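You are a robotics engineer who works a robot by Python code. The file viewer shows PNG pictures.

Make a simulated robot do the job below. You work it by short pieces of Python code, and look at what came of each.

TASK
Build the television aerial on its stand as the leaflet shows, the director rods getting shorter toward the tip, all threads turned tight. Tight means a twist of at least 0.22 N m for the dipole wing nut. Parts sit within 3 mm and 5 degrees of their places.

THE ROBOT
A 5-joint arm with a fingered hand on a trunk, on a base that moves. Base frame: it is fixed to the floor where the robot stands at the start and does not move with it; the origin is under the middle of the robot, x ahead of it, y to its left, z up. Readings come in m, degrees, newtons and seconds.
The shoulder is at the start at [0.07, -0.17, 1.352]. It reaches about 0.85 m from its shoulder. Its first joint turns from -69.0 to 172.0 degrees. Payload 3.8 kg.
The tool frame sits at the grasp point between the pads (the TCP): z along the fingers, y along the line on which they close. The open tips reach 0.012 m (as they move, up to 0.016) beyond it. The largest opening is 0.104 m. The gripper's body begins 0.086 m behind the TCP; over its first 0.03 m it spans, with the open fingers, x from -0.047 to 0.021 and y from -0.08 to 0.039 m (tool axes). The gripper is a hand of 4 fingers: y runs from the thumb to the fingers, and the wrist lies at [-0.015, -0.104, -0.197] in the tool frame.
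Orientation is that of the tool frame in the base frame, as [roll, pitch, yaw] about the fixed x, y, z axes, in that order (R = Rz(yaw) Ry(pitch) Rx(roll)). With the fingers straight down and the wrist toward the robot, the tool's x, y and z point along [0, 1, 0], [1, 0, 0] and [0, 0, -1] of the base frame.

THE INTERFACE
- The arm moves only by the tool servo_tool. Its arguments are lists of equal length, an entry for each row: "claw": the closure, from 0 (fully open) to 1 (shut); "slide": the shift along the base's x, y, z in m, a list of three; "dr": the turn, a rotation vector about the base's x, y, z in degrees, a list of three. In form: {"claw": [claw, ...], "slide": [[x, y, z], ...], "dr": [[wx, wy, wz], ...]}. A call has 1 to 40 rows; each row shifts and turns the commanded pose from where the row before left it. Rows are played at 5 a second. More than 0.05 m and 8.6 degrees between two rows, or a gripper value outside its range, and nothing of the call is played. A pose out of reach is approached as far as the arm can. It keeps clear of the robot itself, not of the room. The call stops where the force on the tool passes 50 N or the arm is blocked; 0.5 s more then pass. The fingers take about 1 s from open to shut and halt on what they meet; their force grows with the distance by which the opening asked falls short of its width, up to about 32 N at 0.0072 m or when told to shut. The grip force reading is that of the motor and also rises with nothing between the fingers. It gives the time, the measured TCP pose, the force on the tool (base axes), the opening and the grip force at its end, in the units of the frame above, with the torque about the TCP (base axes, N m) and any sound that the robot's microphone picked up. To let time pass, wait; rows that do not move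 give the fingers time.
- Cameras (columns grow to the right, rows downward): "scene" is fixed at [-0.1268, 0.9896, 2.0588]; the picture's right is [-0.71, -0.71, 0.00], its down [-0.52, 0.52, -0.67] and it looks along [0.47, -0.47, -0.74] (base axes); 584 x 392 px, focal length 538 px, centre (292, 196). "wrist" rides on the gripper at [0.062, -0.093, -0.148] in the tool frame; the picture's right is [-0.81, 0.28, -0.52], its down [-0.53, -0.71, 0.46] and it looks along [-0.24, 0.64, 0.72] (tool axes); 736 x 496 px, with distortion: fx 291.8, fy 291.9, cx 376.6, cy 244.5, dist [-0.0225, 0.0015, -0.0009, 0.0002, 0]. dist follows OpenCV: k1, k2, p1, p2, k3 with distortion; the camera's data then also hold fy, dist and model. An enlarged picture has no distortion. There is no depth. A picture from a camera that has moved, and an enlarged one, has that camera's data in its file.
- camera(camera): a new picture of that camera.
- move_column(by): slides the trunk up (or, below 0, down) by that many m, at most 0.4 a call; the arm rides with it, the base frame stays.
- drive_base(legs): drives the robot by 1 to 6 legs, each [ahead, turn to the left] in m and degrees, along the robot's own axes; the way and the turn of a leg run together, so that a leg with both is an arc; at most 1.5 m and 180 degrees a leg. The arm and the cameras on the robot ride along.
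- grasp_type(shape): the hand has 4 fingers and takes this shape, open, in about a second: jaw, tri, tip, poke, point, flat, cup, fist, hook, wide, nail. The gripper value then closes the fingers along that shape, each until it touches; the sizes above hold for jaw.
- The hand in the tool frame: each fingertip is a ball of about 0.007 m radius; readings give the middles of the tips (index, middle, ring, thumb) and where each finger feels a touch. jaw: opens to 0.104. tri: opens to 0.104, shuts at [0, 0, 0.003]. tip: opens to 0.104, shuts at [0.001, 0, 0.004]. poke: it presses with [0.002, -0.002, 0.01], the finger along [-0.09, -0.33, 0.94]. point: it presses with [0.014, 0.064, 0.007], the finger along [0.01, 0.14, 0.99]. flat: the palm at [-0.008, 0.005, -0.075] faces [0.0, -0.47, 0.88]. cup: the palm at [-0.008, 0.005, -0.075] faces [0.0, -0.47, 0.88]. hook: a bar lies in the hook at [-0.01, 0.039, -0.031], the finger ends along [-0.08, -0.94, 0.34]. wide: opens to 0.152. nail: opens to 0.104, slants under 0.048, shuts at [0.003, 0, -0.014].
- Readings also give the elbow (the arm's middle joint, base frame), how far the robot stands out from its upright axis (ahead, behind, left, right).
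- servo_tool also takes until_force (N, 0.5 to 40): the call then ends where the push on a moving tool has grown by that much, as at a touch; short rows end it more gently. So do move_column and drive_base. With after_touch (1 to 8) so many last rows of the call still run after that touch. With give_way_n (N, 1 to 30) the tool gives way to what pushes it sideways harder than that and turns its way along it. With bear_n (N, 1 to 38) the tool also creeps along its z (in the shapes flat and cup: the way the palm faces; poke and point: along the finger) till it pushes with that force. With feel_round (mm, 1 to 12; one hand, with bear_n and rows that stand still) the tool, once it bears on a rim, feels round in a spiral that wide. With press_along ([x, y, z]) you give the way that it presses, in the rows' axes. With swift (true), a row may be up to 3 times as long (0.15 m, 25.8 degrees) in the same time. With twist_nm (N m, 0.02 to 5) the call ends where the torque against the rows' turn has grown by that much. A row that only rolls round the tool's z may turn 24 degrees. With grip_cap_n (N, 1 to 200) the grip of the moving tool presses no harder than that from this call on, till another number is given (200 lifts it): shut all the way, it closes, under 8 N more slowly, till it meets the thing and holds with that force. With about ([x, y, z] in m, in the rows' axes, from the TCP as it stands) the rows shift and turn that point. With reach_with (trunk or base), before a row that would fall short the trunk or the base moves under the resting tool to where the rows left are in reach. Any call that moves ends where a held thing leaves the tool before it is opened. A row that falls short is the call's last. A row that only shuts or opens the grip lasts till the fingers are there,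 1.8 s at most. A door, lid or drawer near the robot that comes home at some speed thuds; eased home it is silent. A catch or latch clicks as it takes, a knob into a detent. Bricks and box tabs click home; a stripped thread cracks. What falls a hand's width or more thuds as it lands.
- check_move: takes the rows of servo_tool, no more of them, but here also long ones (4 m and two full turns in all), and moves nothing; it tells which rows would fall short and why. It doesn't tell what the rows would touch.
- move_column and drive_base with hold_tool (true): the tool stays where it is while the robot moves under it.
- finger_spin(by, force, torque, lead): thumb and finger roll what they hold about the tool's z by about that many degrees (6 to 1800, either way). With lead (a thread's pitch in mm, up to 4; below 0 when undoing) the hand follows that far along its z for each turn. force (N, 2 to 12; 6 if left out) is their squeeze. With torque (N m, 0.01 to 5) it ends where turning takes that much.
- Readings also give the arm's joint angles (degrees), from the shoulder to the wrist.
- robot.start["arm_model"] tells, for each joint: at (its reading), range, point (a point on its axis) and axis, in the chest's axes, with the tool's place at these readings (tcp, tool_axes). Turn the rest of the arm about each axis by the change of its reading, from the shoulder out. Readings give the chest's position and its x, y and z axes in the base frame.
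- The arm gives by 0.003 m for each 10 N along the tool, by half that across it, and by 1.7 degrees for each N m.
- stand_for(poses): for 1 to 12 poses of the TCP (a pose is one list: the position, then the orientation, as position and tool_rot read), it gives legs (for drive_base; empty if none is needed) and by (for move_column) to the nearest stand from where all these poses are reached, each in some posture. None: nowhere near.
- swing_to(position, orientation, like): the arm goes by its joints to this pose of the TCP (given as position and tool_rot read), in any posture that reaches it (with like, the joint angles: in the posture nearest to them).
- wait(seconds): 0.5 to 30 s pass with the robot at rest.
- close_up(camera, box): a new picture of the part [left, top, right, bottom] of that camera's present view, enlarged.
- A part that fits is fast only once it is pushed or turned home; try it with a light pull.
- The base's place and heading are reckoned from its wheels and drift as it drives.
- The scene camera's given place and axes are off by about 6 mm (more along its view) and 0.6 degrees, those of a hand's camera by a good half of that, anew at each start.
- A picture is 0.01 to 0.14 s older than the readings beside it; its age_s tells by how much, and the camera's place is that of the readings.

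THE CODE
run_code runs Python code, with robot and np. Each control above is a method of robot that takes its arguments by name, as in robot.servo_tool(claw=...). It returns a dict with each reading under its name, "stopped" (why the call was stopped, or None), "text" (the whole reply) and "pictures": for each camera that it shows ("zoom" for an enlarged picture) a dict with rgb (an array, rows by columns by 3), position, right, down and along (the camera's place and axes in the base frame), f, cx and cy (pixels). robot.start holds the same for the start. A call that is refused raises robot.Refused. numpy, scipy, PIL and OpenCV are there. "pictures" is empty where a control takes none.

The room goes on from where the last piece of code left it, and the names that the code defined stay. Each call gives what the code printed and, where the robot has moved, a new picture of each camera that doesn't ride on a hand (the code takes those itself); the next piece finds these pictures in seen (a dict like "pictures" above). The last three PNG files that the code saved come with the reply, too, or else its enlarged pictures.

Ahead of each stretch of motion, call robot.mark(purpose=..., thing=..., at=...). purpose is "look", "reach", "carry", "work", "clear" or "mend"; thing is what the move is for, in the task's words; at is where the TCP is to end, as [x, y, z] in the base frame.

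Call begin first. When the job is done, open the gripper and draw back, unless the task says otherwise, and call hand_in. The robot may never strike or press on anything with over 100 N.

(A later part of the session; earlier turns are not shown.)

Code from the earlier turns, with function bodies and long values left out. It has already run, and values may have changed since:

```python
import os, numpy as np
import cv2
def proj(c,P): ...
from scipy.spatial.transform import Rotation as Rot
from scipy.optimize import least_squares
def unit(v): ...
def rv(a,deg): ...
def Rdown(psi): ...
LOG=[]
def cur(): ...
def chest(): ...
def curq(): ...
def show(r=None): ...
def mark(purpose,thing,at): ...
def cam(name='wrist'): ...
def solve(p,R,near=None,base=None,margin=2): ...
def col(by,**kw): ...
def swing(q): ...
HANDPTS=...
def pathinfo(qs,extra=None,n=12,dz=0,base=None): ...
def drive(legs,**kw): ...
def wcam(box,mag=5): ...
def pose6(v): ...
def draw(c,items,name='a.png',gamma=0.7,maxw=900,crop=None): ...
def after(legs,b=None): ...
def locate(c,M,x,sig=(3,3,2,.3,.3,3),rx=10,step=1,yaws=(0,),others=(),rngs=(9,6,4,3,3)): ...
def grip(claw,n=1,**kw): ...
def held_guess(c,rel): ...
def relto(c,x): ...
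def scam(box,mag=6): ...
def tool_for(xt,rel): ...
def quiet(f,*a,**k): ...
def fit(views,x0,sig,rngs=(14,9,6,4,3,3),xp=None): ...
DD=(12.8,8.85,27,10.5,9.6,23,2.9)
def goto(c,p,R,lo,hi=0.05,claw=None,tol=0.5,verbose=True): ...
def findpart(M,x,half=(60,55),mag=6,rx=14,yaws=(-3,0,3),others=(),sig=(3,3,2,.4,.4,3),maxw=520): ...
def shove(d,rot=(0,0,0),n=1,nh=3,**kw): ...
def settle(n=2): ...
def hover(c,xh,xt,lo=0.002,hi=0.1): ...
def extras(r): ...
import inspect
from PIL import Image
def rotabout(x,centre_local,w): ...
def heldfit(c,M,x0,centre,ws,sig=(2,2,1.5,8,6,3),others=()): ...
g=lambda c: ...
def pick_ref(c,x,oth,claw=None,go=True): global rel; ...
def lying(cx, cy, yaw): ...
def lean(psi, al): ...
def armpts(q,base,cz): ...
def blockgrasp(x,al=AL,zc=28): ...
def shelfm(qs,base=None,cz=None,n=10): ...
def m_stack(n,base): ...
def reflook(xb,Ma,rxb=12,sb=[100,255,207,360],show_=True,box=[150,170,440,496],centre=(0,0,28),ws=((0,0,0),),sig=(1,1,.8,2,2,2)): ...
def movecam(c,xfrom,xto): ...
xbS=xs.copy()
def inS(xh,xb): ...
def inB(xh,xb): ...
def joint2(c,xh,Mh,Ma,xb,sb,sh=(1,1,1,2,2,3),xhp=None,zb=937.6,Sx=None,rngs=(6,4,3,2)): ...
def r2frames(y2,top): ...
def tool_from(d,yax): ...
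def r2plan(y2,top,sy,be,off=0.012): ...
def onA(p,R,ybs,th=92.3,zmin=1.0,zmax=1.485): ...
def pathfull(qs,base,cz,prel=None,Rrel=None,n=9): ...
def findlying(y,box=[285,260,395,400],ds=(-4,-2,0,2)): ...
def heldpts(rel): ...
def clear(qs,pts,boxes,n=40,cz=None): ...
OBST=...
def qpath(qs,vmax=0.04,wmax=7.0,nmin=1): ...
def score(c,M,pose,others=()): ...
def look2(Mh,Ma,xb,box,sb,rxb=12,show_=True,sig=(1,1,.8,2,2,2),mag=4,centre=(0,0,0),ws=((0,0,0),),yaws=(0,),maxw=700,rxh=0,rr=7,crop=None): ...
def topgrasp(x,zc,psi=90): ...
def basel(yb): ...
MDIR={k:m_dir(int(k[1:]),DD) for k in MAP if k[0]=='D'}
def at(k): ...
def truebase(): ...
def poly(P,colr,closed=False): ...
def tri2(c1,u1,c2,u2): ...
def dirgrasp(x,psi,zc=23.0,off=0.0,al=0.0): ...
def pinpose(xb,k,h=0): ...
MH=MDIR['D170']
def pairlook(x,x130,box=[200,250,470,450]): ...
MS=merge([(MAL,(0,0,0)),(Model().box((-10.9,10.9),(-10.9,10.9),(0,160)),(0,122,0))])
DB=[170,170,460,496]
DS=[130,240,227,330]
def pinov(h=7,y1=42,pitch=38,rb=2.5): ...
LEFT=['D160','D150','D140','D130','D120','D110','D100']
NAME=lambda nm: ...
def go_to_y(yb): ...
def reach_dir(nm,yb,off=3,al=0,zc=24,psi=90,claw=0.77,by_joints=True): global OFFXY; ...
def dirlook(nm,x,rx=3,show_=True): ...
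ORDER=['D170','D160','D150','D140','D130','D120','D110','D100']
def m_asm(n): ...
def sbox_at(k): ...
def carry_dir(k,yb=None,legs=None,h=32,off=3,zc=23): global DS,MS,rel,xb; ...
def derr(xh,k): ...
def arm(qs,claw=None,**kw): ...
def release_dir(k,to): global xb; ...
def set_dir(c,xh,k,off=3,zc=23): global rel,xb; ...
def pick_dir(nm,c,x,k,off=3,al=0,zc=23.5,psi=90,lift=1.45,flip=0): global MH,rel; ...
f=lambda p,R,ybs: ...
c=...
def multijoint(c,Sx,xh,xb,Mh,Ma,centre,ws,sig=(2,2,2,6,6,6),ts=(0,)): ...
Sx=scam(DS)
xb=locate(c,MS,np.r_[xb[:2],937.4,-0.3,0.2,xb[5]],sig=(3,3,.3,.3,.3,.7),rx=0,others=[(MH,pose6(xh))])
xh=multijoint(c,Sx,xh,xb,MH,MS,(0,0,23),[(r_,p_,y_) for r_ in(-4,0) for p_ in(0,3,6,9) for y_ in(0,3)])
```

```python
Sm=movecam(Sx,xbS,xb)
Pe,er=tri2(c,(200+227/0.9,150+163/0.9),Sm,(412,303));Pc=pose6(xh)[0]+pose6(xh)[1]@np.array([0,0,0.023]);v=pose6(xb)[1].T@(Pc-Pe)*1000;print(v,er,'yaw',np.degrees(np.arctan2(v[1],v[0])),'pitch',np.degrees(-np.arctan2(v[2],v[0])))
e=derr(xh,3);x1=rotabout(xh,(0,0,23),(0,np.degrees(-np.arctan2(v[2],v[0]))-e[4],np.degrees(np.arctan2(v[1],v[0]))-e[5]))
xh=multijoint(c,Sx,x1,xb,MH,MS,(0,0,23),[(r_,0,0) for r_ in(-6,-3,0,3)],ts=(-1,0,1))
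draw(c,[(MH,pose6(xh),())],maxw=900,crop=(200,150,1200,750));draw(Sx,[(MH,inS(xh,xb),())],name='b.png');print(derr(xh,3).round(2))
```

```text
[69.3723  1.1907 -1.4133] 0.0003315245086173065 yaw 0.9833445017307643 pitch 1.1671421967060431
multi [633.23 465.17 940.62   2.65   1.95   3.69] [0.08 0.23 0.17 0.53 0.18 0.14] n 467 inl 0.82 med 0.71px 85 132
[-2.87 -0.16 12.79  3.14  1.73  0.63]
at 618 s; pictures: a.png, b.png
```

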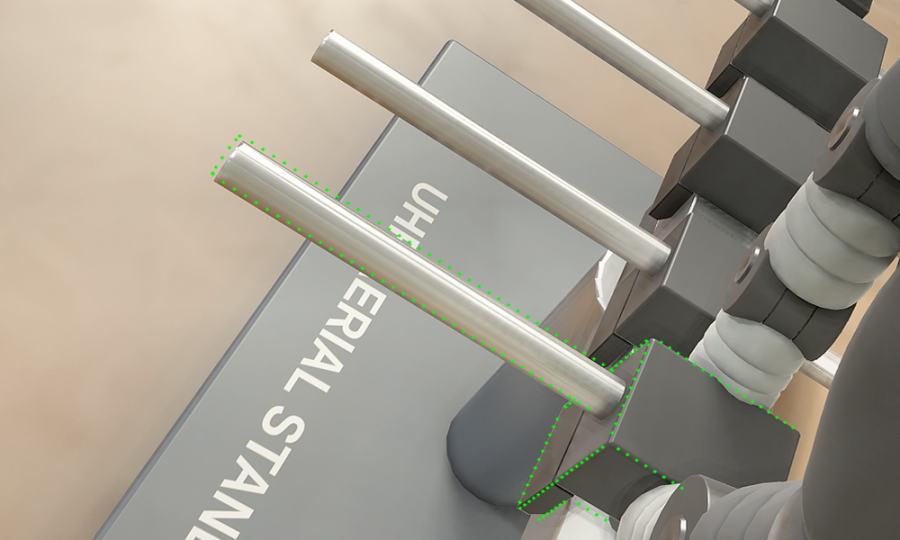

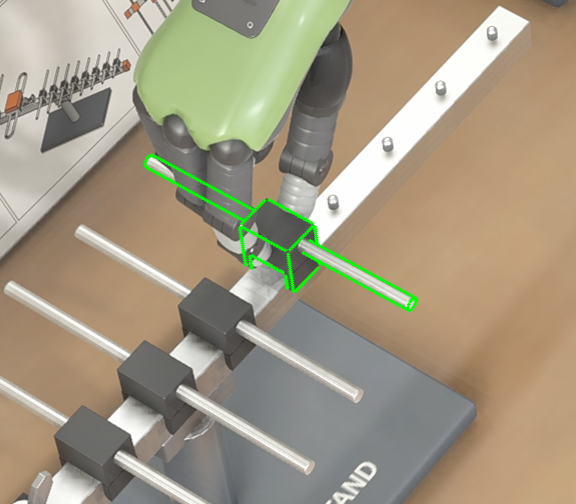

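```python
xh=rotabout(xh,(0,0,17),(-0.7,-0.3,0));rel=relto(c,xh)
hover(c,xh,pinpose(xb,3,13.5),lo=0.0);show();print(LOG[-1]['fingertips'])
def look3(k,ws=[(r_,p_,y_) for r_ in(-2,2) for p_ in(-2,2) for y_ in(-2,2)],show_=True):
    global xb
    c=wcam(DB,5);Sx=scam(DS);xg=held_guess(c,rel)
    xb=locate(c,MS,np.r_[xb[:2],937.5,-0.3,0.2,xb[5]],sig=(3,3,.3,.3,.3,.7),rx=3,others=[(MH,pose6(xg))])
    xh=multijoint(c,Sx,xg,xb,MH,MS,(0,0,23),[(0,0,0)]+list(ws),sig=(1.5,1.5,1.5,2,3,3));print('guess',xg.round(2))
    if show_: draw(c,[(MH,pose6(xh),())],maxw=700,crop=(200,150,1200,750));draw(Sx,[(MH,inS(xh,xb),())],name='b.png')
    print('err',derr(xh,k).round(2));return c,xh
c,xh=look3(3)
```

```text
goto d [2.3 0.7 1.1] rot [-1.8  -1.76 -0.58] dz -14.0 pre 15.1 resid 0.00 q [-50. 125.  71.  17. 124.] every row is in reach
t620.2 tcp [0.6438 0.4666 0.9685] psi 93.62 z-axis [ 0.0292  0.0647 -0.9975] q [-50.2 125.4  71.6  17.  123.9] base [ 0.145 -0.135 93.1  ] chestz 1.2122 F [1.7 0.8 0.5] gap 0.0125 grip 13.8 model err [0.1 0.4 0.3] STOP: None
[[0.0031, 0.0121, 0.0037], [-0.0079, -0.0016, -0.0582], [-0.0256, -0.0041, -0.0664], [0.0027, -0.0157, 0.0031]]
fit [627.65 620.99 937.05  -0.5    0.27   3.27] sd [0.05 0.14 0.13 0.08 0.1  0.03] n 782 inl 0.87 med 0.29px
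multi [637.53 464.87 942.23  -0.81   0.13   2.32] [0.09 0.23 0.19 0.52 0.22 0.21] n 410 inl 0.81 med 0.70px 87 150
guess [637.63 465.32 942.07  -0.09  -0.25   3.28]
err [ 0.93 -0.41 14.53 -0.31 -0.13 -0.95]
at 620 s; pictures: scene, a.png, b.png
```

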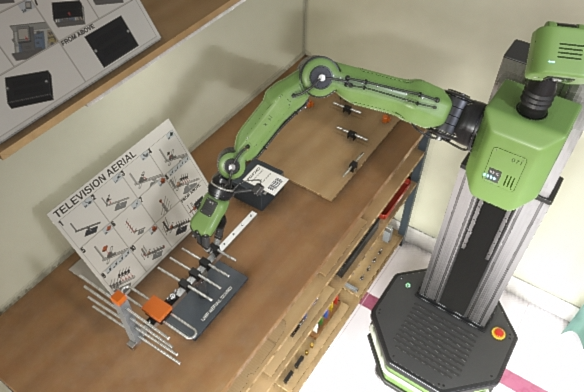

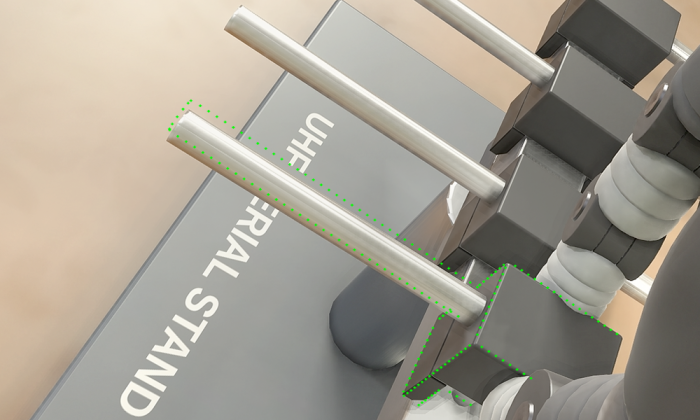

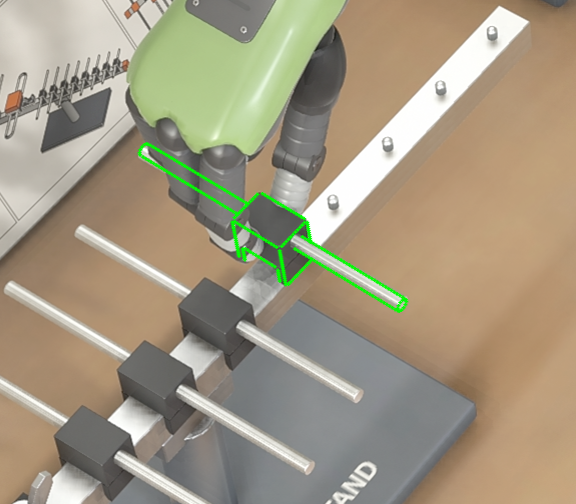

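```python
rel=relto(c,xh);mark('work',NAME('D140'),tool_for(pinpose(xb,3),rel)[0]);z0=cur()[0][2]
r=col(-0.020,until_force=8);show();extras(r);print('went',round(z0-cur()[0][2],4))
c,xh=look3(3)
```

```text
t621.9 tcp [0.6436 0.4672 0.9528] psi 93.72 z-axis [ 0.0271  0.0681 -0.9973] q [-50.  125.5  71.3  17.5 124.1] base [ 0.145 -0.135 93.1  ] chestz 1.1923 F [-1.8 -1.8  4.9] gap 0.0132 grip 14.0 model err [-0.4 -0.3  0.1] STOP: None
['ft_torque: [-0.09, 0.01, 0.0]', 'touch: [[0.0032, 0.0085, 0.004], -, -, [0.0025, -0.0097, 0.0032]]', 'heard: snap']
went 0.0157
fit [628.61 622.   937.68  -0.58   0.16   3.13] sd [0.06 0.13 0.13 0.08 0.11 0.03] n 639 inl 0.89 med 0.21px
multi [637.32 466.48 927.44  -0.41   0.94   1.93] [0.08 0.22 0.18 0.52 0.18 0.14] n 419 inl 0.85 med 0.43px 84 151
guess [637.06 465.72 927.39  -0.58   0.08   2.28]
err [ 0.39  0.31 -1.11  0.17  0.79 -1.19]
at 622 s; pictures: scene, a.png, b.png
```

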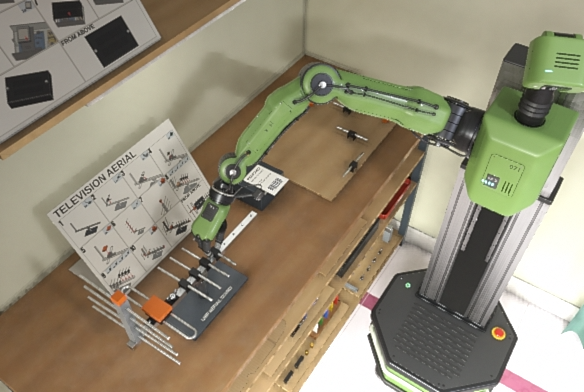

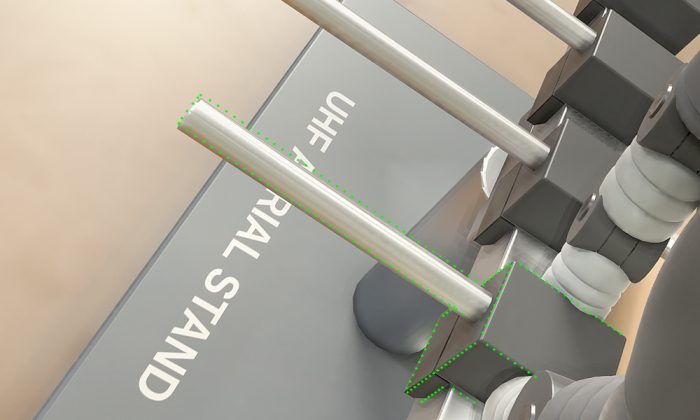

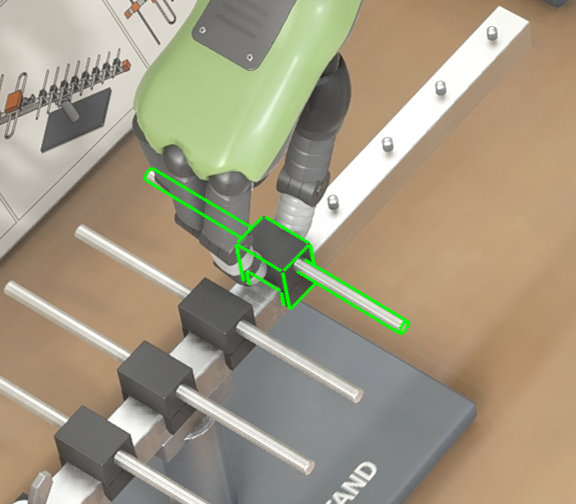

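```python
release_dir(3,1.30)
OFFXY=np.array([-3.,-2.]);xd=at('D130');print(xd);b0=basel(chest()[0][1])
for psi in(-90,90):
    for al in(-45,-30,-15,0,15,30):
        pp,Rp=dirgrasp(xd,psi,23.5,0,al);out=[]
        for dth in(0,-15,-30,-45,-60,-75,15):
            for z,q,E in solve(pp,Rp,base=(b0[0],b0[1],b0[2]+dth),margin=4):
                if 1<z<1.44 and q[0]<100: out.append((dth,round(z,2),q.round(0).astype(int).tolist()))
        print(psi,al,out)
for al in(-45,-30,-15,0,15,30):
    pt,Rt=dirgrasp(pinpose(xb,4),90,23.5,0,al);pt[2]+=0.0976;print('place',al,[(round(z,2),q.round(0).astype(int).tolist()) for z,q,E in solve(pt,Rt,margin=4) if z>1])
```

```text
['mean force: [-0.62, -1.34, 1.15]', 'ft_torque: [0.02, -0.03, 0.02]', 'touch: [[0.0018, 0.0286, -0.0011], -, -, -]', "joints allow a turn about the tool's z of: [0.0, 0.0]"]
[575.3759 -98.6844 829.5      0.       0.      93.2769]
-90 -45 []
-90 -30 [(0, np.float64(1.39), [-52, 39, 114, -96, 104])]
-90 -15 [(-15, np.float64(1.32), [-55, 53, 133, -95, 110])]
-90 0 []
-90 15 [(-60, np.float64(1.3), [-20, 13, 131, -72, 44])]
-90 30 []
90 -45 [(-60, np.float64(1.03), [-32, 128, 114, 61, -4])]
90 -30 []
90 -15 []
90 0 []
90 15 []
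90 30 []
place -45 [(np.float64(1.3), [12, 40, 94, -65, -9])]
place -30 []
place -15 [(np.float64(1.3), [-61, 128, 83, -8, 119])]
place 0 [(np.float64(1.25), [-53, 122, 76, 14, 122])]
place 15 [(np.float64(1.17), [-45, 119, 65, 39, 129])]
place 30 []
at 626 s; pictures: scene
```

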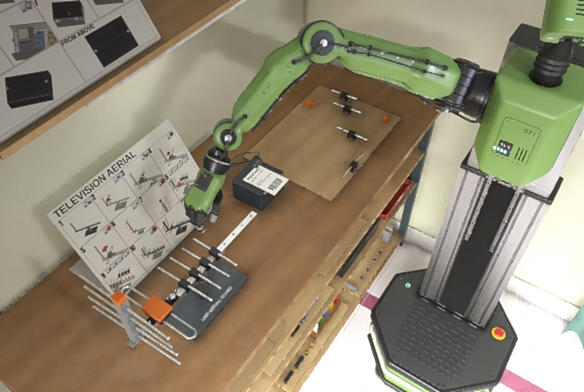

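```python
for yb in(chest()[0][1],-0.18,-0.09):
  print('yb',round(yb,3))
  for al in(-42,-39,-36,-33,-30,-27,-24,-21):
    pp,Rp=dirgrasp(xd,-90,23.5,0,al);a1=[(round(z,2),q.round(0).astype(int).tolist()) for z,q,E in solve(pp,Rp,base=basel(yb),margin=3) if 1<z<1.46 and q[0]<100]
    a2=[]
    for psi in(90,-90):
        pt,Rt=dirgrasp(pinpose(xb,4),psi,23.5,0,al);pt[2]+=0.0976;a2+=[(psi,round(z,2),q.round(0).astype(int).tolist()) for z,q,E in solve(pt,Rt,base=basel(yb),margin=3) if 1<z<1.46 and q[0]<100]
    print('  ',al,a1,'|',a2)
```

```text
yb -0.136
   -42 [(np.float64(1.38), [-45, 37, 111, -109, 92])] | [(90, np.float64(1.35), [11, 38, 87, -59, -8])]
   -39 [(np.float64(1.38), [-46, 37, 112, -106, 94])] | [(90, np.float64(1.4), [11, 35, 79, -51, -8])]
   -36 [(np.float64(1.39), [-48, 38, 112, -103, 97])] | [(90, np.float64(1.46), [13, 32, 67, -41, -8])]
   -33 [(np.float64(1.39), [-50, 38, 113, -99, 100])] | []
   -30 [(np.float64(1.39), [-52, 39, 114, -96, 104])] | []
   -27 [(np.float64(1.39), [-54, 40, 115, -94, 107])] | []
   -24 [(np.float64(1.39), [-57, 42, 117, -91, 111])] | []
   -21 [(np.float64(1.38), [-61, 44, 119, -89, 116])] | []
yb -0.18
   -42 [] | [(90, np.float64(1.31), [21, 35, 82, -61, -15])]
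   -39 [(np.float64(1.37), [-39, 37, 111, -111, 90])] | [(90, np.float64(1.37), [20, 32, 73, -53, -14])]
   -36 [(np.float64(1.38), [-41, 37, 112, -108, 93])] | [(90, np.float64(1.43), [22, 30, 60, -42, -13])]
   -33 [(np.float64(1.39), [-42, 37, 112, -104, 96])] | []
   -30 [(np.float64(1.39), [-44, 38, 112, -101, 99])] | []
   -27 [(np.float64(1.39), [-46, 39, 113, -98, 102])] | []
   -24 [(np.float64(1.39), [-48, 40, 114, -95, 105])] | []
   -21 [(np.float64(1.39), [-51, 41, 116, -92, 109])] | []
yb -0.09
   -42 [(np.float64(1.38), [-53, 38, 112, -104, 96])] | [(90, np.float64(1.37), [0, 42, 94, -57, 0])]
   -39 [(np.float64(1.38), [-54, 38, 113, -100, 99])] | [(90, np.float64(1.41), [1, 38, 86, -50, -1])]
   -36 [(np.float64(1.38), [-56, 39, 114, -97, 102])] | []
   -33 [(np.float64(1.38), [-59, 40, 115, -95, 106])] | []
   -30 [(np.float64(1.38), [-61, 42, 116, -92, 110])] | []
   -27 [] | []
   -24 [] | []
   -21 [] | [(90, np.float64(1.33), [-62, 123, 93, -23, 111])]
at 626 s; pictures: none, as the robot has not moved
```

```python
for al in(0,10):
  pp,Rp=dirgrasp(xd,-90,23.5,2,al)
  for yb in(0.0,0.05,0.1,0.15):
    b0=basel(yb);out=[]
    for dth in(-55,-60,-65,-70,-75):
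        for z,q,E in solve(pp,Rp,base=(b0[0],b0[1],b0[2]+dth),margin=4):
            if 1<z<1.44 and q[0]<100: out.append((dth,round(z,2),q.round(0).astype(int).tolist()))
    print(al,yb,out)
print(truebase())
```

```text
0 0.0 [(-55, np.float64(1.29), [-44, 55, 134, -69, 82]), (-60, np.float64(1.33), [-33, 38, 128, -67, 59]), (-65, np.float64(1.34), [-27, 28, 125, -67, 45]), (-70, np.float64(1.34), [-22, 21, 123, -68, 33]), (-75, np.float64(1.32), [-17, 14, 125, -73, 23])]
0 0.05 [(-60, np.float64(1.33), [-44, 54, 126, -58, 77]), (-60, np.float64(1.29), [-50, 68, 132, -61, 92]), (-65, np.float64(1.41), [-30, 31, 110, -49, 48]), (-65, np.float64(1.24), [-59, 101, 139, -64, 122])]
0 0.1 [(-65, np.float64(1.31), [-51, 71, 126, -51, 91]), (-70, np.float64(1.26), [-56, 95, 133, -55, 111]), (-75, np.float64(1.23), [-58, 112, 135, -55, 125])]
0 0.15 [(-65, np.float64(1.38), [-46, 57, 108, -36, 76]), (-70, np.float64(1.31), [-52, 77, 121, -43, 93]), (-75, np.float64(1.27), [-55, 95, 126, -45, 107])]
10 0.0 [(-60, np.float64(1.26), [-51, 77, 138, -58, 107])]
10 0.05 [(-60, np.float64(1.37), [-44, 50, 115, -38, 78]), (-65, np.float64(1.28), [-51, 75, 130, -48, 101]), (-70, np.float64(1.23), [-52, 96, 136, -51, 117]), (-75, np.float64(1.2), [-52, 113, 139, -50, 131])]
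10 0.1 [(-60, np.float64(1.43), [-43, 46, 100, -24, 75]), (-65, np.float64(1.35), [-49, 62, 115, -33, 88]), (-70, np.float64(1.29), [-51, 79, 124, -38, 101]), (-75, np.float64(1.25), [-52, 95, 130, -41, 113])]
10 0.15 [(-65, np.float64(1.39), [-48, 59, 102, -21, 84]), (-70, np.float64(1.34), [-51, 71, 112, -26, 93]), (-75, np.float64(1.29), [-52, 84, 119, -30, 102])]
[ 0.1473 -0.1455 90.9442]
at 626 s; pictures: none, as the robot has not moved
```

```python
pp,Rp=dirgrasp(xd,-90,23.5,2,10);mark('reach',NAME('D130'),pp)
d=0.10-chest()[0][1];legs=[(d,0),(0,-66)];b=after(legs)
z,q,E=solve(pp,Rp,base=b,near=np.array([-49,64,117,-34,90]),margin=4)[0];print(b,z,q)
col(1.48-chest()[0][2]);pathinfo([curq(),q],n=5)
swing(q);show();assert cur()[0][2]>0.985
drive([(d+0.01,0),(0,-66)]);col(0.91-cur()[0][2]);settle();show()
w=cam();Image.fromarray(w['rgb']).save('b.png')
c,x=findpart(MDIR['D130'],xd,half=(110,90),mag=5,rx=24,yaws=(-4,-2,0,2),sig=(3,3,.3,.2,.2,3),maxw=700);print('off map',(x-xd)[[0,1,5]].round(1))
```

```text
[ 0.1308  0.0997 27.1042] 1.3346613673601766 [-49.3548  65.8383 117.3925 -34.6957  90.5663]
q[-50. 126.  71.  18. 124.] tcp [0.645 0.467 1.241] tilt 4 psi 94 handmin 1.227
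q[-50. 111.  83.   4. 116.] tcp [0.656 0.387 1.149] tilt 4 psi 87 handmin 1.135
q[-50.  96.  94.  -9. 107.] tcp [0.63  0.309 1.075] tilt 6 psi 81 handmin 1.061
q[-50.  81. 106. -22.  99.] tcp [0.577 0.241 1.025] tilt 8 psi 75 handmin 1.012
q[-49.  66. 117. -35.  91.] tcp [0.508 0.187 1.003] tilt 10 psi 69 handmin 0.992
t631.1 tcp [0.5073 0.1859 1.0024] psi 69.22 z-axis [-0.163   0.06   -0.9848] q [-49.4  65.6 117.2 -34.5  90.3] base [ 0.145 -0.135 93.1  ] chestz 1.4807 F [ 0.5  0.7 -0.4] gap 0.0245 grip 0.0 model err [ 1.2  0.3 -1.2] STOP: None
t637.9 tcp [ 0.58   -0.0969  0.9096] psi 4.74 z-axis [-0.0178  0.1745 -0.9845] q [-49.6  65.9 117.1 -34.3  90.6] base [ 0.129  0.093 28.6  ] chestz 1.3892 F [ 0.1  0.1 -0.7] gap 0.0245 grip 0.0 model err [-1.1  0.8 -0. ] STOP: None
fit [579.04 -99.38 829.45  -0.03  -0.03  94.01] sd [0.2  0.09 0.3  0.2  0.18 0.23] n 166 inl 0.77 med 0.74px
off map [ 3.7 -0.7  0.7]
at 638 s; pictures: scene, b.png, a.png
```

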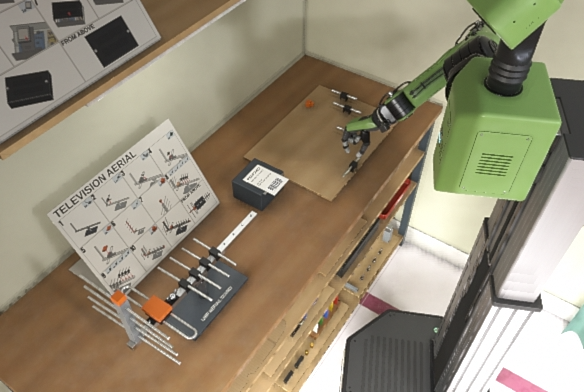

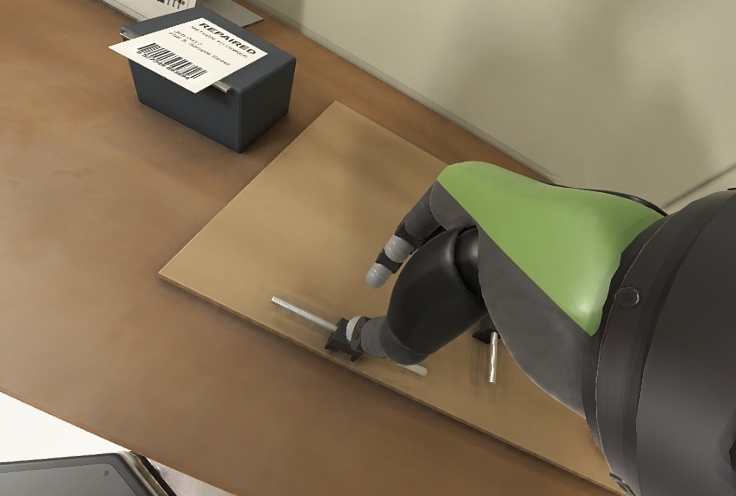

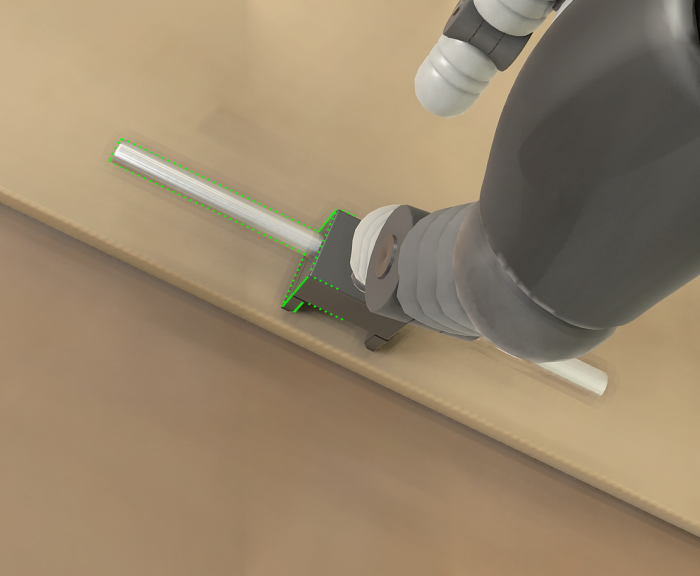

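```python
src=inspect.getsource(pick_dir).replace('grip_cap_n=14','grip_cap_n=10');exec(src)
c,xh=pick_dir('D130',c,x,4,off=2,al=10,psi=-90,lift=1.47,flip=-180)
```

```text
goto d [ -1.9  -7.2 -53.3] rot [-0.05 -0.2  -0.81] dz -11.6 pre 0.0 resid 0.00 q [-49.  63. 115. -33.  88.] every row is in reach
to go [ 0.7 -2.8 13.7] clearance [6.8 1.7]
to go [-0.4  0.2 14.4]
fit [ 579.26 -100.62  829.24    0.      0.02   93.87] sd [0.27 0.08 0.41 0.19 0.16 0.21] n 191 inl 0.83 med 0.53px
left [-0.6  0.7  1.5]
Traceback (most recent call last):
  File "code252", line 2, in <module>
    c,xh=pick_dir('D130',c,x,4,off=2,al=10,psi=-90,lift=1.47,flip=-180)
         ~~~~~~~~^^^^^^^^^^^^^^^^^^^^^^^^^^^^^^^^^^^^^^^^^^^^^^^^^^^^^^
AssertionError: [-0.6021  0.7197  1.4702]
at 642 s; pictures: scene, 4213_zoom.png, 4214_zoom.png, 4215_zoom.png
```

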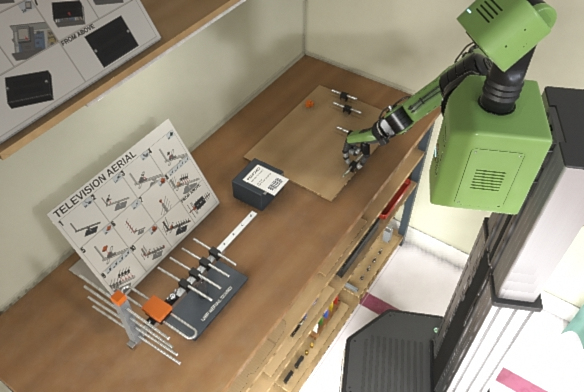

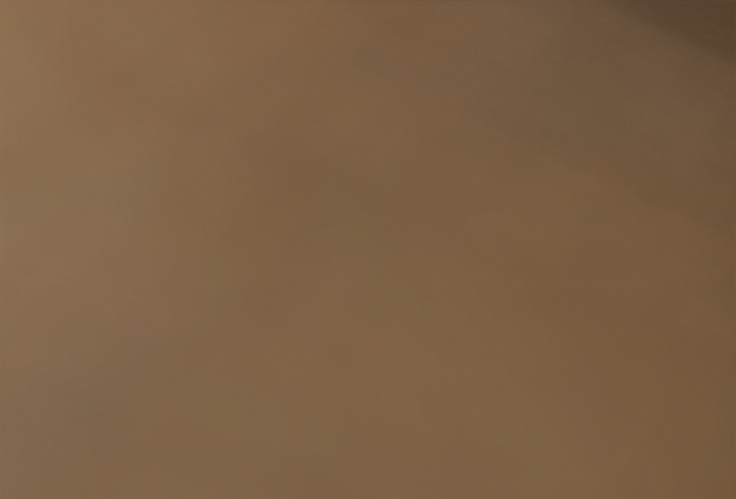

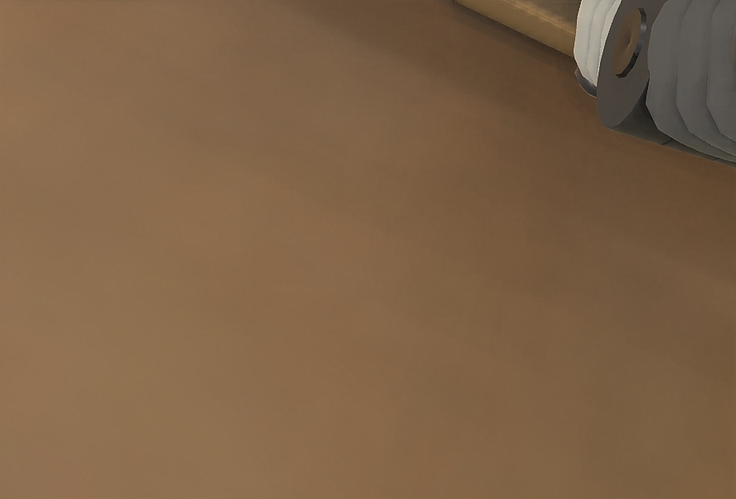

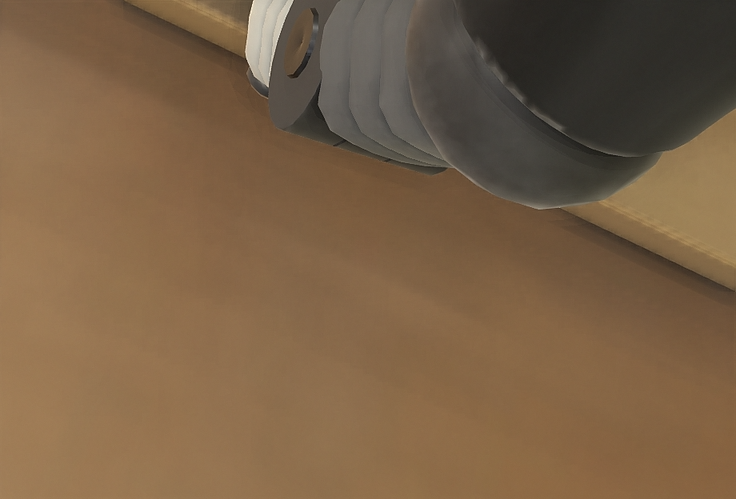

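```python
def close_dir(nm,x,k,off,al,zc,psi,lift,flip):
    global rel,MH
    MH=MDIR[nm];R0_=Rdown(x[5]+psi)
    for i in range(2):
        c,x=dirlook(nm,x,rx=2,show_=False);pp,Rp=dirgrasp(x,psi,zc,off,al);e=R0_.T@(pp-c['tool'][0])*1000;print('left',e.round(1))
        if e[2]<1.2 or i: break
        col(-e[2]/1000)
    assert -2.5<e[2]<1.6,e
    xs_=x.copy();xs_[5]+=flip;rel=relto(c,xs_)
    r=grip(1.0,2,grip_cap_n=10);extras(r)
    assert sum(t is not None for t in LOG[-1].get('touch',[]))>=2 and LOG[-1]['finger_gap']>0.011
    LEFT.remove(nm);mark('carry',NAME(nm),tool_for(pinpose(xb,k),rel)[0])
    r=col(lift-chest()[0][2]);show();assert r['stopped'] is None
    c=wcam([170,190,440,420],5);xg=held_guess(c,rel)
    xh=heldfit(c,MH,xg,(off,0,zc),[(0,0,0),(0,-2,0),(0,2,0),(0,0,2),(0,0,-2)],sig=(1,1,.7,2,4,3));draw(c,[(MH,pose6(xh),())],maxw=500,name='c.png');print('guess',xg.round(1))
    assert np.abs(xh-xg)[:3].max()<2.5 and np.abs(xh-xg)[3:].max()<5
    xh[3:5]=0.6*xh[3:5]+0.4*xg[3:5];rel=relto(c,xh);return c,xh
def pick_dir(nm,c,x,k,off=3,al=0,zc=23.5,psi=90,lift=1.45,flip=0):
    pp,Rp=dirgrasp(x,psi,zc,off,al);R0_=Rdown(x[5]+psi);e=R0_.T@(pp-c['tool'][0])*1000;ang=np.degrees(Rot.from_matrix(Rp@c['tool'][1].T).magnitude())
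    h=e[2]/1000 if (abs(e[0])<2 and abs(e[1])<1 and ang<1.2) else goto(c,pp,Rp,lo=0.025,hi=0.09)
    col(-h+0.0135);settle(2)
    c,x=quiet(dirlook,nm,x,show_=False);pp,Rp=dirgrasp(x,psi,zc,off,al);e=R0_.T@(pp-c['tool'][0])*1000
    t=np.array(LOG[-1]['fingertips'])*1000;cl=(t[0,1]-e[1]-15.85,e[1]-t[3,1]-15.85);print('to go',e.round(1),'clearance',np.round(cl,1))
    if min(cl)<1.0 or abs(e[0])>3 or abs(e[1])>1.8:
        shove(R0_@np.array([e[0],e[1],0]),nh=2);c,x=quiet(dirlook,nm,x,show_=False);pp,Rp=dirgrasp(x,psi,zc,off,al);e=R0_.T@(pp-c['tool'][0])*1000;print('to go',e.round(1))
        assert abs(e[0])<3 and abs(e[1])<1.9
    col(-e[2]/1000-0.0003);return close_dir(nm,x,k,off,al,zc,psi,lift,flip)
c,xh=close_dir('D130',np.array([579.26,-100.62,829.5,0,0,93.9]),4,2,10,23.5,-90,1.45,-180)
```

```text
fit [ 579.25 -100.62  829.25    0.      0.02   93.87] sd [0.27 0.08 0.41 0.19 0.16 0.21] n 191 inl 0.83 med 0.52px
left [-0.6  0.7  1.5]
fit [ 579.51 -100.56  829.27    0.01    0.02   93.77] sd [0.3  0.08 0.44 0.19 0.16 0.21] n 189 inl 0.82 med 0.48px
left [-1.2  1.3 -0.5]
['mean force: [0.04, -0.01, 0.41]', 'ft_torque: [0.0, -0.04, 0.0]', 'touch: [[0.0012, 0.0082, 0.0043], -, -, [0.0005, -0.0095, 0.003]]', "joints allow a turn about the tool's z of: [0.0, 0.0]"]
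t645.7 tcp [ 0.5768 -0.1037  0.9601] psi 4.19 z-axis [-0.0209  0.1691 -0.9854] q [-49.4  64.  115.6 -33.5  89.3] base [ 0.129  0.093 28.6  ] chestz 1.4481 F [ 0.2 -0.2  1.3] gap 0.0116 grip 10.6 model err [ 0.1 -0.7 -0.5] STOP: None
held [ 580.38 -102.81  932.81   -0.01   -1.69  -85.76] [0.56 0.12 0.6  1.32 0.3  0.27] n 121 inl 0.86 med 0.46px
guess [ 580.2 -101.8  932.9   -0.1   -0.   -86.2]
at 646 s; pictures: scene, c.png
```

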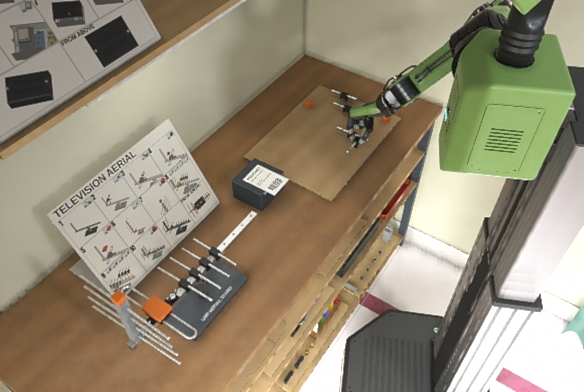

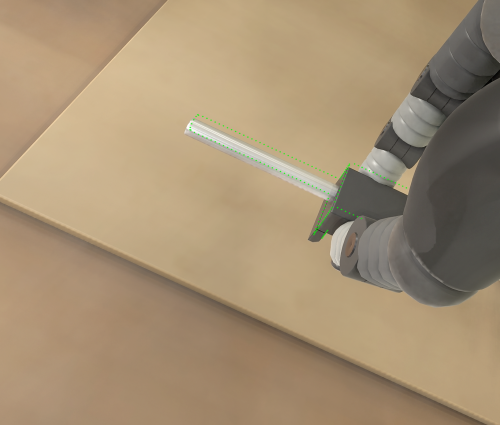

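```python
def look3(k,rxb=3,yaws=(0,),show_=True,wide=False):
    global xb
    c=wcam(DB,5);Sx=scam(DS);xg=held_guess(c,rel)
    xb=quiet(locate,c,MS,np.r_[xb[:2],937.5,-0.3,0.2,xb[5]],sig=(3,3,.3,.3,.3,.7),rx=rxb,step=1.5 if rxb>6 else 1,yaws=yaws,others=[(MH,pose6(xg))],rngs=(12,9,7,5,4,3,3))
    ws=[(0,0,0)]+[(0,p_,y_) for p_ in(-2,2) for y_ in(-2,2)]+([(0,0,y_) for y_ in(-12,-8,-5,5,8,12)] if wide else [])
    xh=quiet(multijoint,c,Sx,xg,xb,MH,MS,(0,0,23),ws,sig=(1.5,1.5,1.5,2,3,3),ts=(-1.5,1.5))
    xh,xb,_=quiet(joint2,c,xh,MH,MS,xb,DS,sh=(1.5,1.5,1.2,2,3,4),xhp=xg,Sx=Sx,rngs=(4,3,2))
    s1,s2=score(c,MH,pose6(xh),[(MS,pose6(xb))]),score(Sx,MH,inS(xh,xb),[(MS,pose6(xbS))])
    if show_: draw(c,[(MS,pose6(xb),[(MH,pose6(xh))]),(MH,pose6(xh),())],maxw=600);draw(Sx,[(MH,inS(xh,xb),())],name='b.png')
    print('xb',xb.round(1),'vs guess',(xh-xg).round(1),'scores',round(s1),round(s2),'err',derr(xh,k).round(2));return c,xh
def carry_dir(k,yb=None,legs=None,h=32):
    global MS,DS
    if legs is None: d=0 if yb is None else yb-chest()[0][1];legs=[(d+np.sign(d)*0.012,0)] if abs(d)>0.015 else [];b=after([(d,0)])
    else: b=after(legs)
    pt,Rt=tool_for(pinpose(xb,k,h),rel);z,q,E=solve(pt,Rt,near=curq(),base=b,margin=3)[0];print('place',round(z,3),q.round(0))
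    if z>chest()[0][2]: assert z<1.485;col(z-chest()[0][2])
    pts=np.vstack([rel[0]+np.array([(x_,0,z_) for x_ in np.linspace(-85,85,9) for z_ in(0,23)])@rel[1].T/1000,HANDPTS])
    cl=clear([curq(),q],pts,OBST+[((.55,-.42,.8),(.92,-.05,.857))]);print('clearance',cl.min().round(3),cl[5:].min().round(3));assert cl.min()>0.012
    arm([q])
    if legs: drive(legs)
    dz=pt[2]-cur()[0][2]
    if abs(dz)>0.008: col(dz)
    settle(2);show();MS=m_asm(k);DS=sbox_at(k)
    return look3(k,rxb=18,yaws=(-1,0,1),wide=True)
def set_dir(c,xh,k):
    global rel
    rel=relto(c,xh);hover(c,xh,pinpose(xb,k,13.5));c,xh=look3(k,show_=False);e=derr(xh,k)
    if max(abs(e[0]),abs(e[1]))>0.95 and np.abs(e[3:]).max()<2.8:
        rel=relto(c,xh);shove(rv([0,0,1],xb[5])@np.array([-e[0],-e[1],0]),nh=2);c,xh=look3(k,show_=False);e=derr(xh,k)
    if not(max(abs(e[0]),abs(e[1]))<1.05 and np.abs(e[3:]).max()<2.8): look3(k);raise Exception('not aligned')
    rel=relto(c,xh);mark('work',NAME(ORDER[k]),tool_for(pinpose(xb,k),rel)[0]);z0=cur()[0][2]
    r=col(-(e[2]+5.5)/1000,until_force=8);show();extras(r);print('went',round(z0-cur()[0][2],4))
    c,xh=look3(k);return c,xh,'snap' in r['text']
c,xh=carry_dir(4,legs=[(0,64)])
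```

```text
place 1.455 [-54.  83.  81.  18.  89.]
clearance 0.073 0.073
t652.7 tcp [0.6429 0.4184 0.9858] psi 91.89 z-axis [-0.187  -0.0146 -0.9822] q [-54.1  82.6  82.1  16.7  88.8] base [ 0.129  0.097 91.5  ] chestz 1.4560 F [ 0.4 -0.3  0.2] gap 0.0117 grip 9.9 model err [ 1.6  1.  -0.5] STOP: None
xb [625.4 619.8 937.9  -0.4   0.6   3.7] vs guess [-0.8 -0.8  1.6  2.  -0.4 -2.3] scores 86 148 err [ 4.76 -6.66 32.35  2.45 -1.13 -3.96]
at 653 s; pictures: scene, a.png, b.png
```

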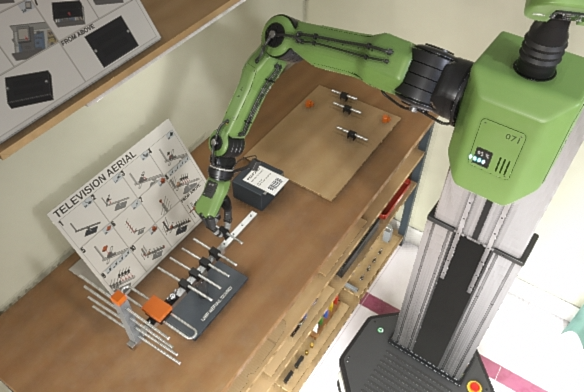

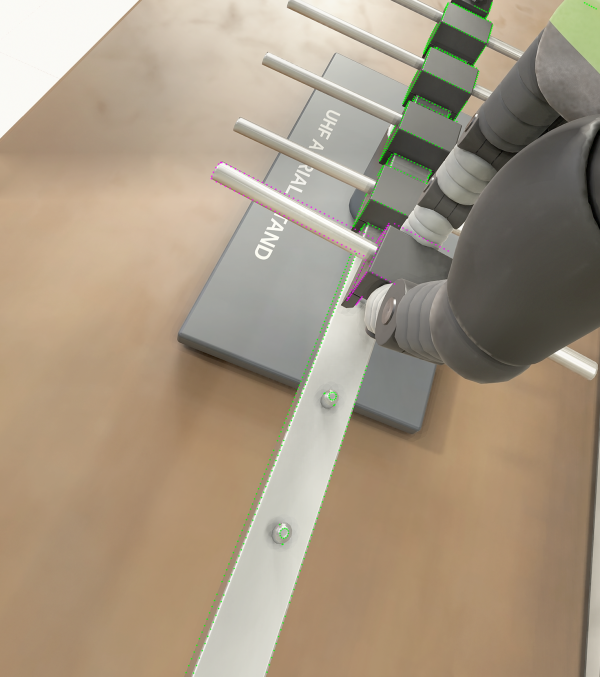

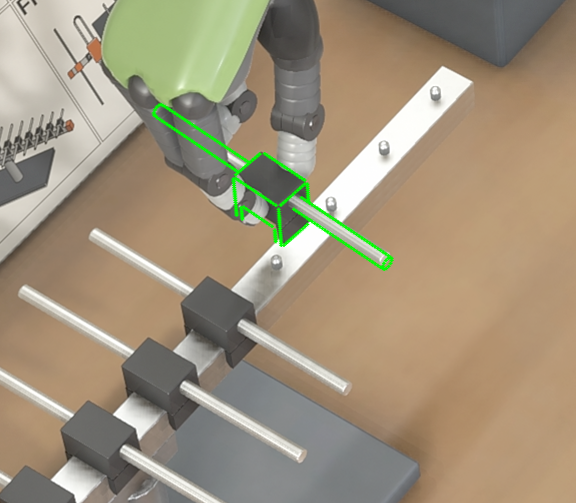

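```python
xg=held_guess(c,rel);xh=rotabout(xh,(0,0,17),(0.5*(xg[3]-xh[3]),0,0.25*(xg[5]-xh[5])));rel=relto(c,xh)
hover(c,xh,pinpose(xb,4,13.5));c,xh=look3(4)
draw(c,[(MS,pose6(xb),[(MH,pose6(xh))]),(MH,pose6(xh),())],crop=(400,250,1300,1050))
```

```text
goto d [ -5.4   6.6 -18.7] rot [-0.94  0.53  3.37] dz 9.3 pre 0.0 resid 0.00 q [-55.  86.  82.  19.  90.] every row is in reach
xb [625.  620.2 937.7   0.    0.7   3.7] vs guess [ 0.2  0.7 -1.1  0.6  0.6  2.2] scores 60 139 err [-1.28  0.81 14.7   0.6  -0.24  2.07]
at 655 s; pictures: scene, b.png, a.png
```

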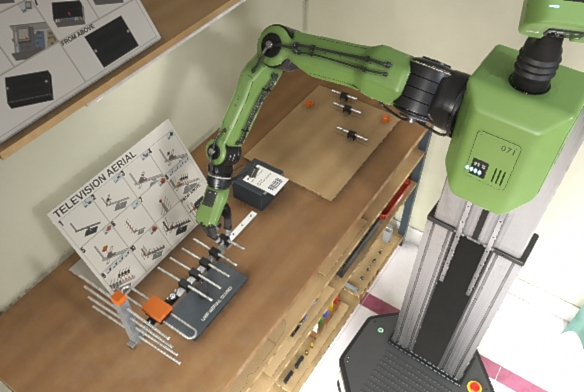

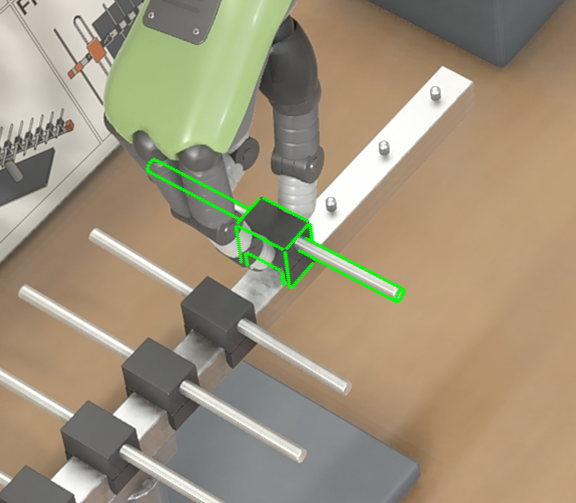

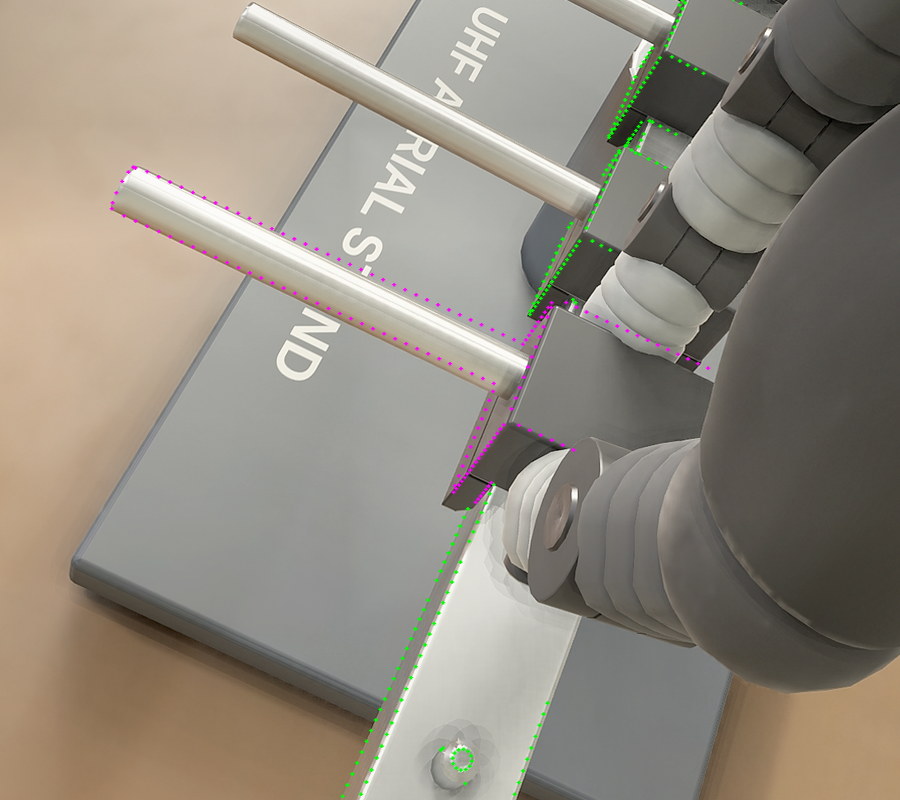

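```python
Sx=scam(DS);im=(255*(Sx['rgb'][150:330,200:420]/255.)**0.5).astype(np.uint8);Image.fromarray(cv2.resize(im,None,fx=4,fy=4,interpolation=cv2.INTER_CUBIC)).save('a.png')
im=(255*(c['rgb'][500:800,780:1130]/255.)**0.5).astype(np.uint8);Image.fromarray(cv2.resize(im,None,fx=2.5,fy=2.5,interpolation=cv2.INTER_CUBIC)).save('b.png');print(DD,LOG[-1]['fingertips'],LOG[-1]['touch'])
```

```text
(12.8, 8.85, 27, 10.5, 9.6, 23, 2.9) [[0.0007, 0.0128, 0.0042], [-0.0083, -0.0024, -0.058], [-0.0246, -0.0044, -0.0659], [-0.0002, -0.0152, 0.0038]] [[0.0012, 0.0077, 0.0047], None, None, [0.0003, -0.0099, 0.0031]]
at 655 s; pictures: a.png, b.png
```

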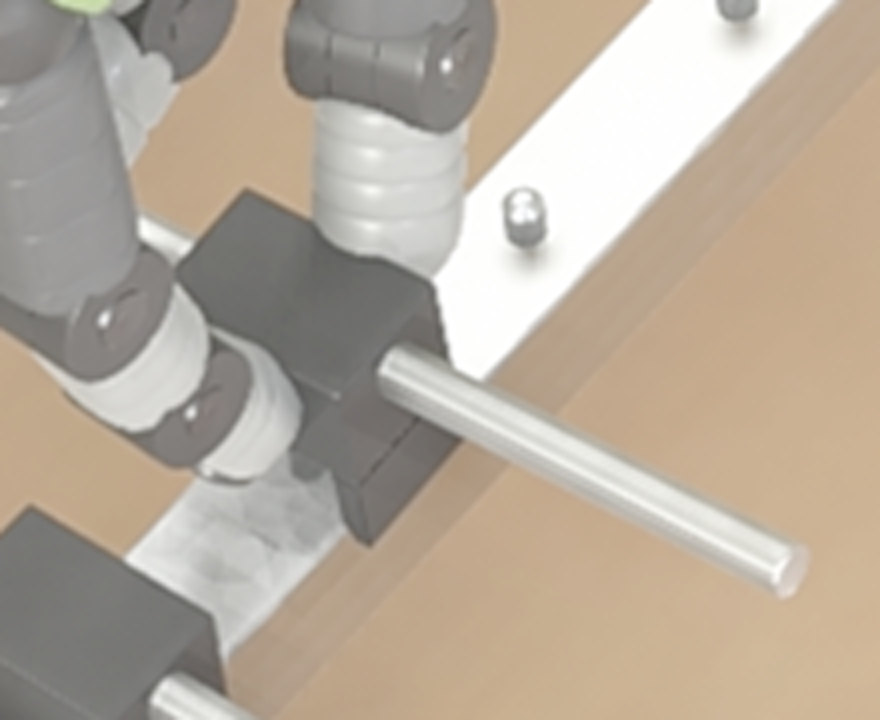

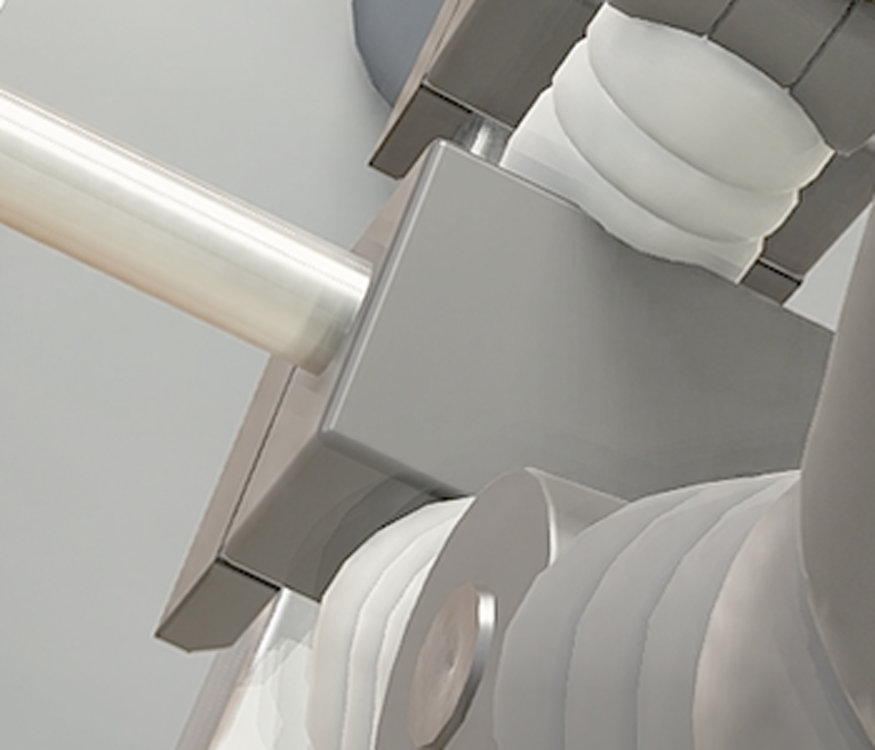

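```python
def pnp(c,Sx,xh,xb,W,S_):
    def rs(x):
        P_,R_=pose6(x);Ps,Rs=inS(x,xb)
        return np.concatenate([(proj(c,P_+R_@np.array(p)/1000)-u)/1.5 for p,u in W]+[(proj(Sx,Ps+Rs@np.array(p)/1000)-u) for p,u in S_])
    s=least_squares(rs,xh);print('res',s.fun.round(1));return s.x
w=lambda u,v:np.array([780+(u+.5)/2.5-.5,500+(v+.5)/2.5-.5]);s_=lambda u,v:np.array([200+(u+.5)/4-.5,150+(v+.5)/4-.5])
Wp=[((-12.8,-8.85,27),w(323,434)),((-12.8,8.85,27),w(439,139)),((-12.8,-8.85,10.7),w(220,558)),((-12.8,-8.85,0),w(154,636)),((-65,0,23),np.array([524,438.]))]
Sp=[((12.8,-8.85,27),s_(246,187)),((12.8,8.85,27),s_(175,268)),((-12.8,-8.85,27),s_(434,284)),((-12.8,8.85,27),s_(338,398)),((-12.8,8.85,0),s_(369,547)),((-65,0,23),s_(791,570))]
x1=pnp(c,Sx,xh,xb,Wp,Sp);print(derr(x1,4).round(2))
draw(c,[(MS,pose6(xb),[(MH,pose6(x1))]),(MH,pose6(x1),())],crop=(400,250,1300,1050));draw(Sx,[(MH,inS(x1,xb),())],name='b.png')
```

```text
res [-1.9  1.4 -0.  -0.8 -0.3  1.5  2.2  0.1  0.1 -1.8  1.2 -2.4 -6.7  5.5  2.4 -1.3  0.9 -1.2 -0.1 -0.3  1.8  0.5]
[-1.25 -0.76 14.85 -0.77  0.65  1.21]
at 655 s; pictures: a.png, b.png
```

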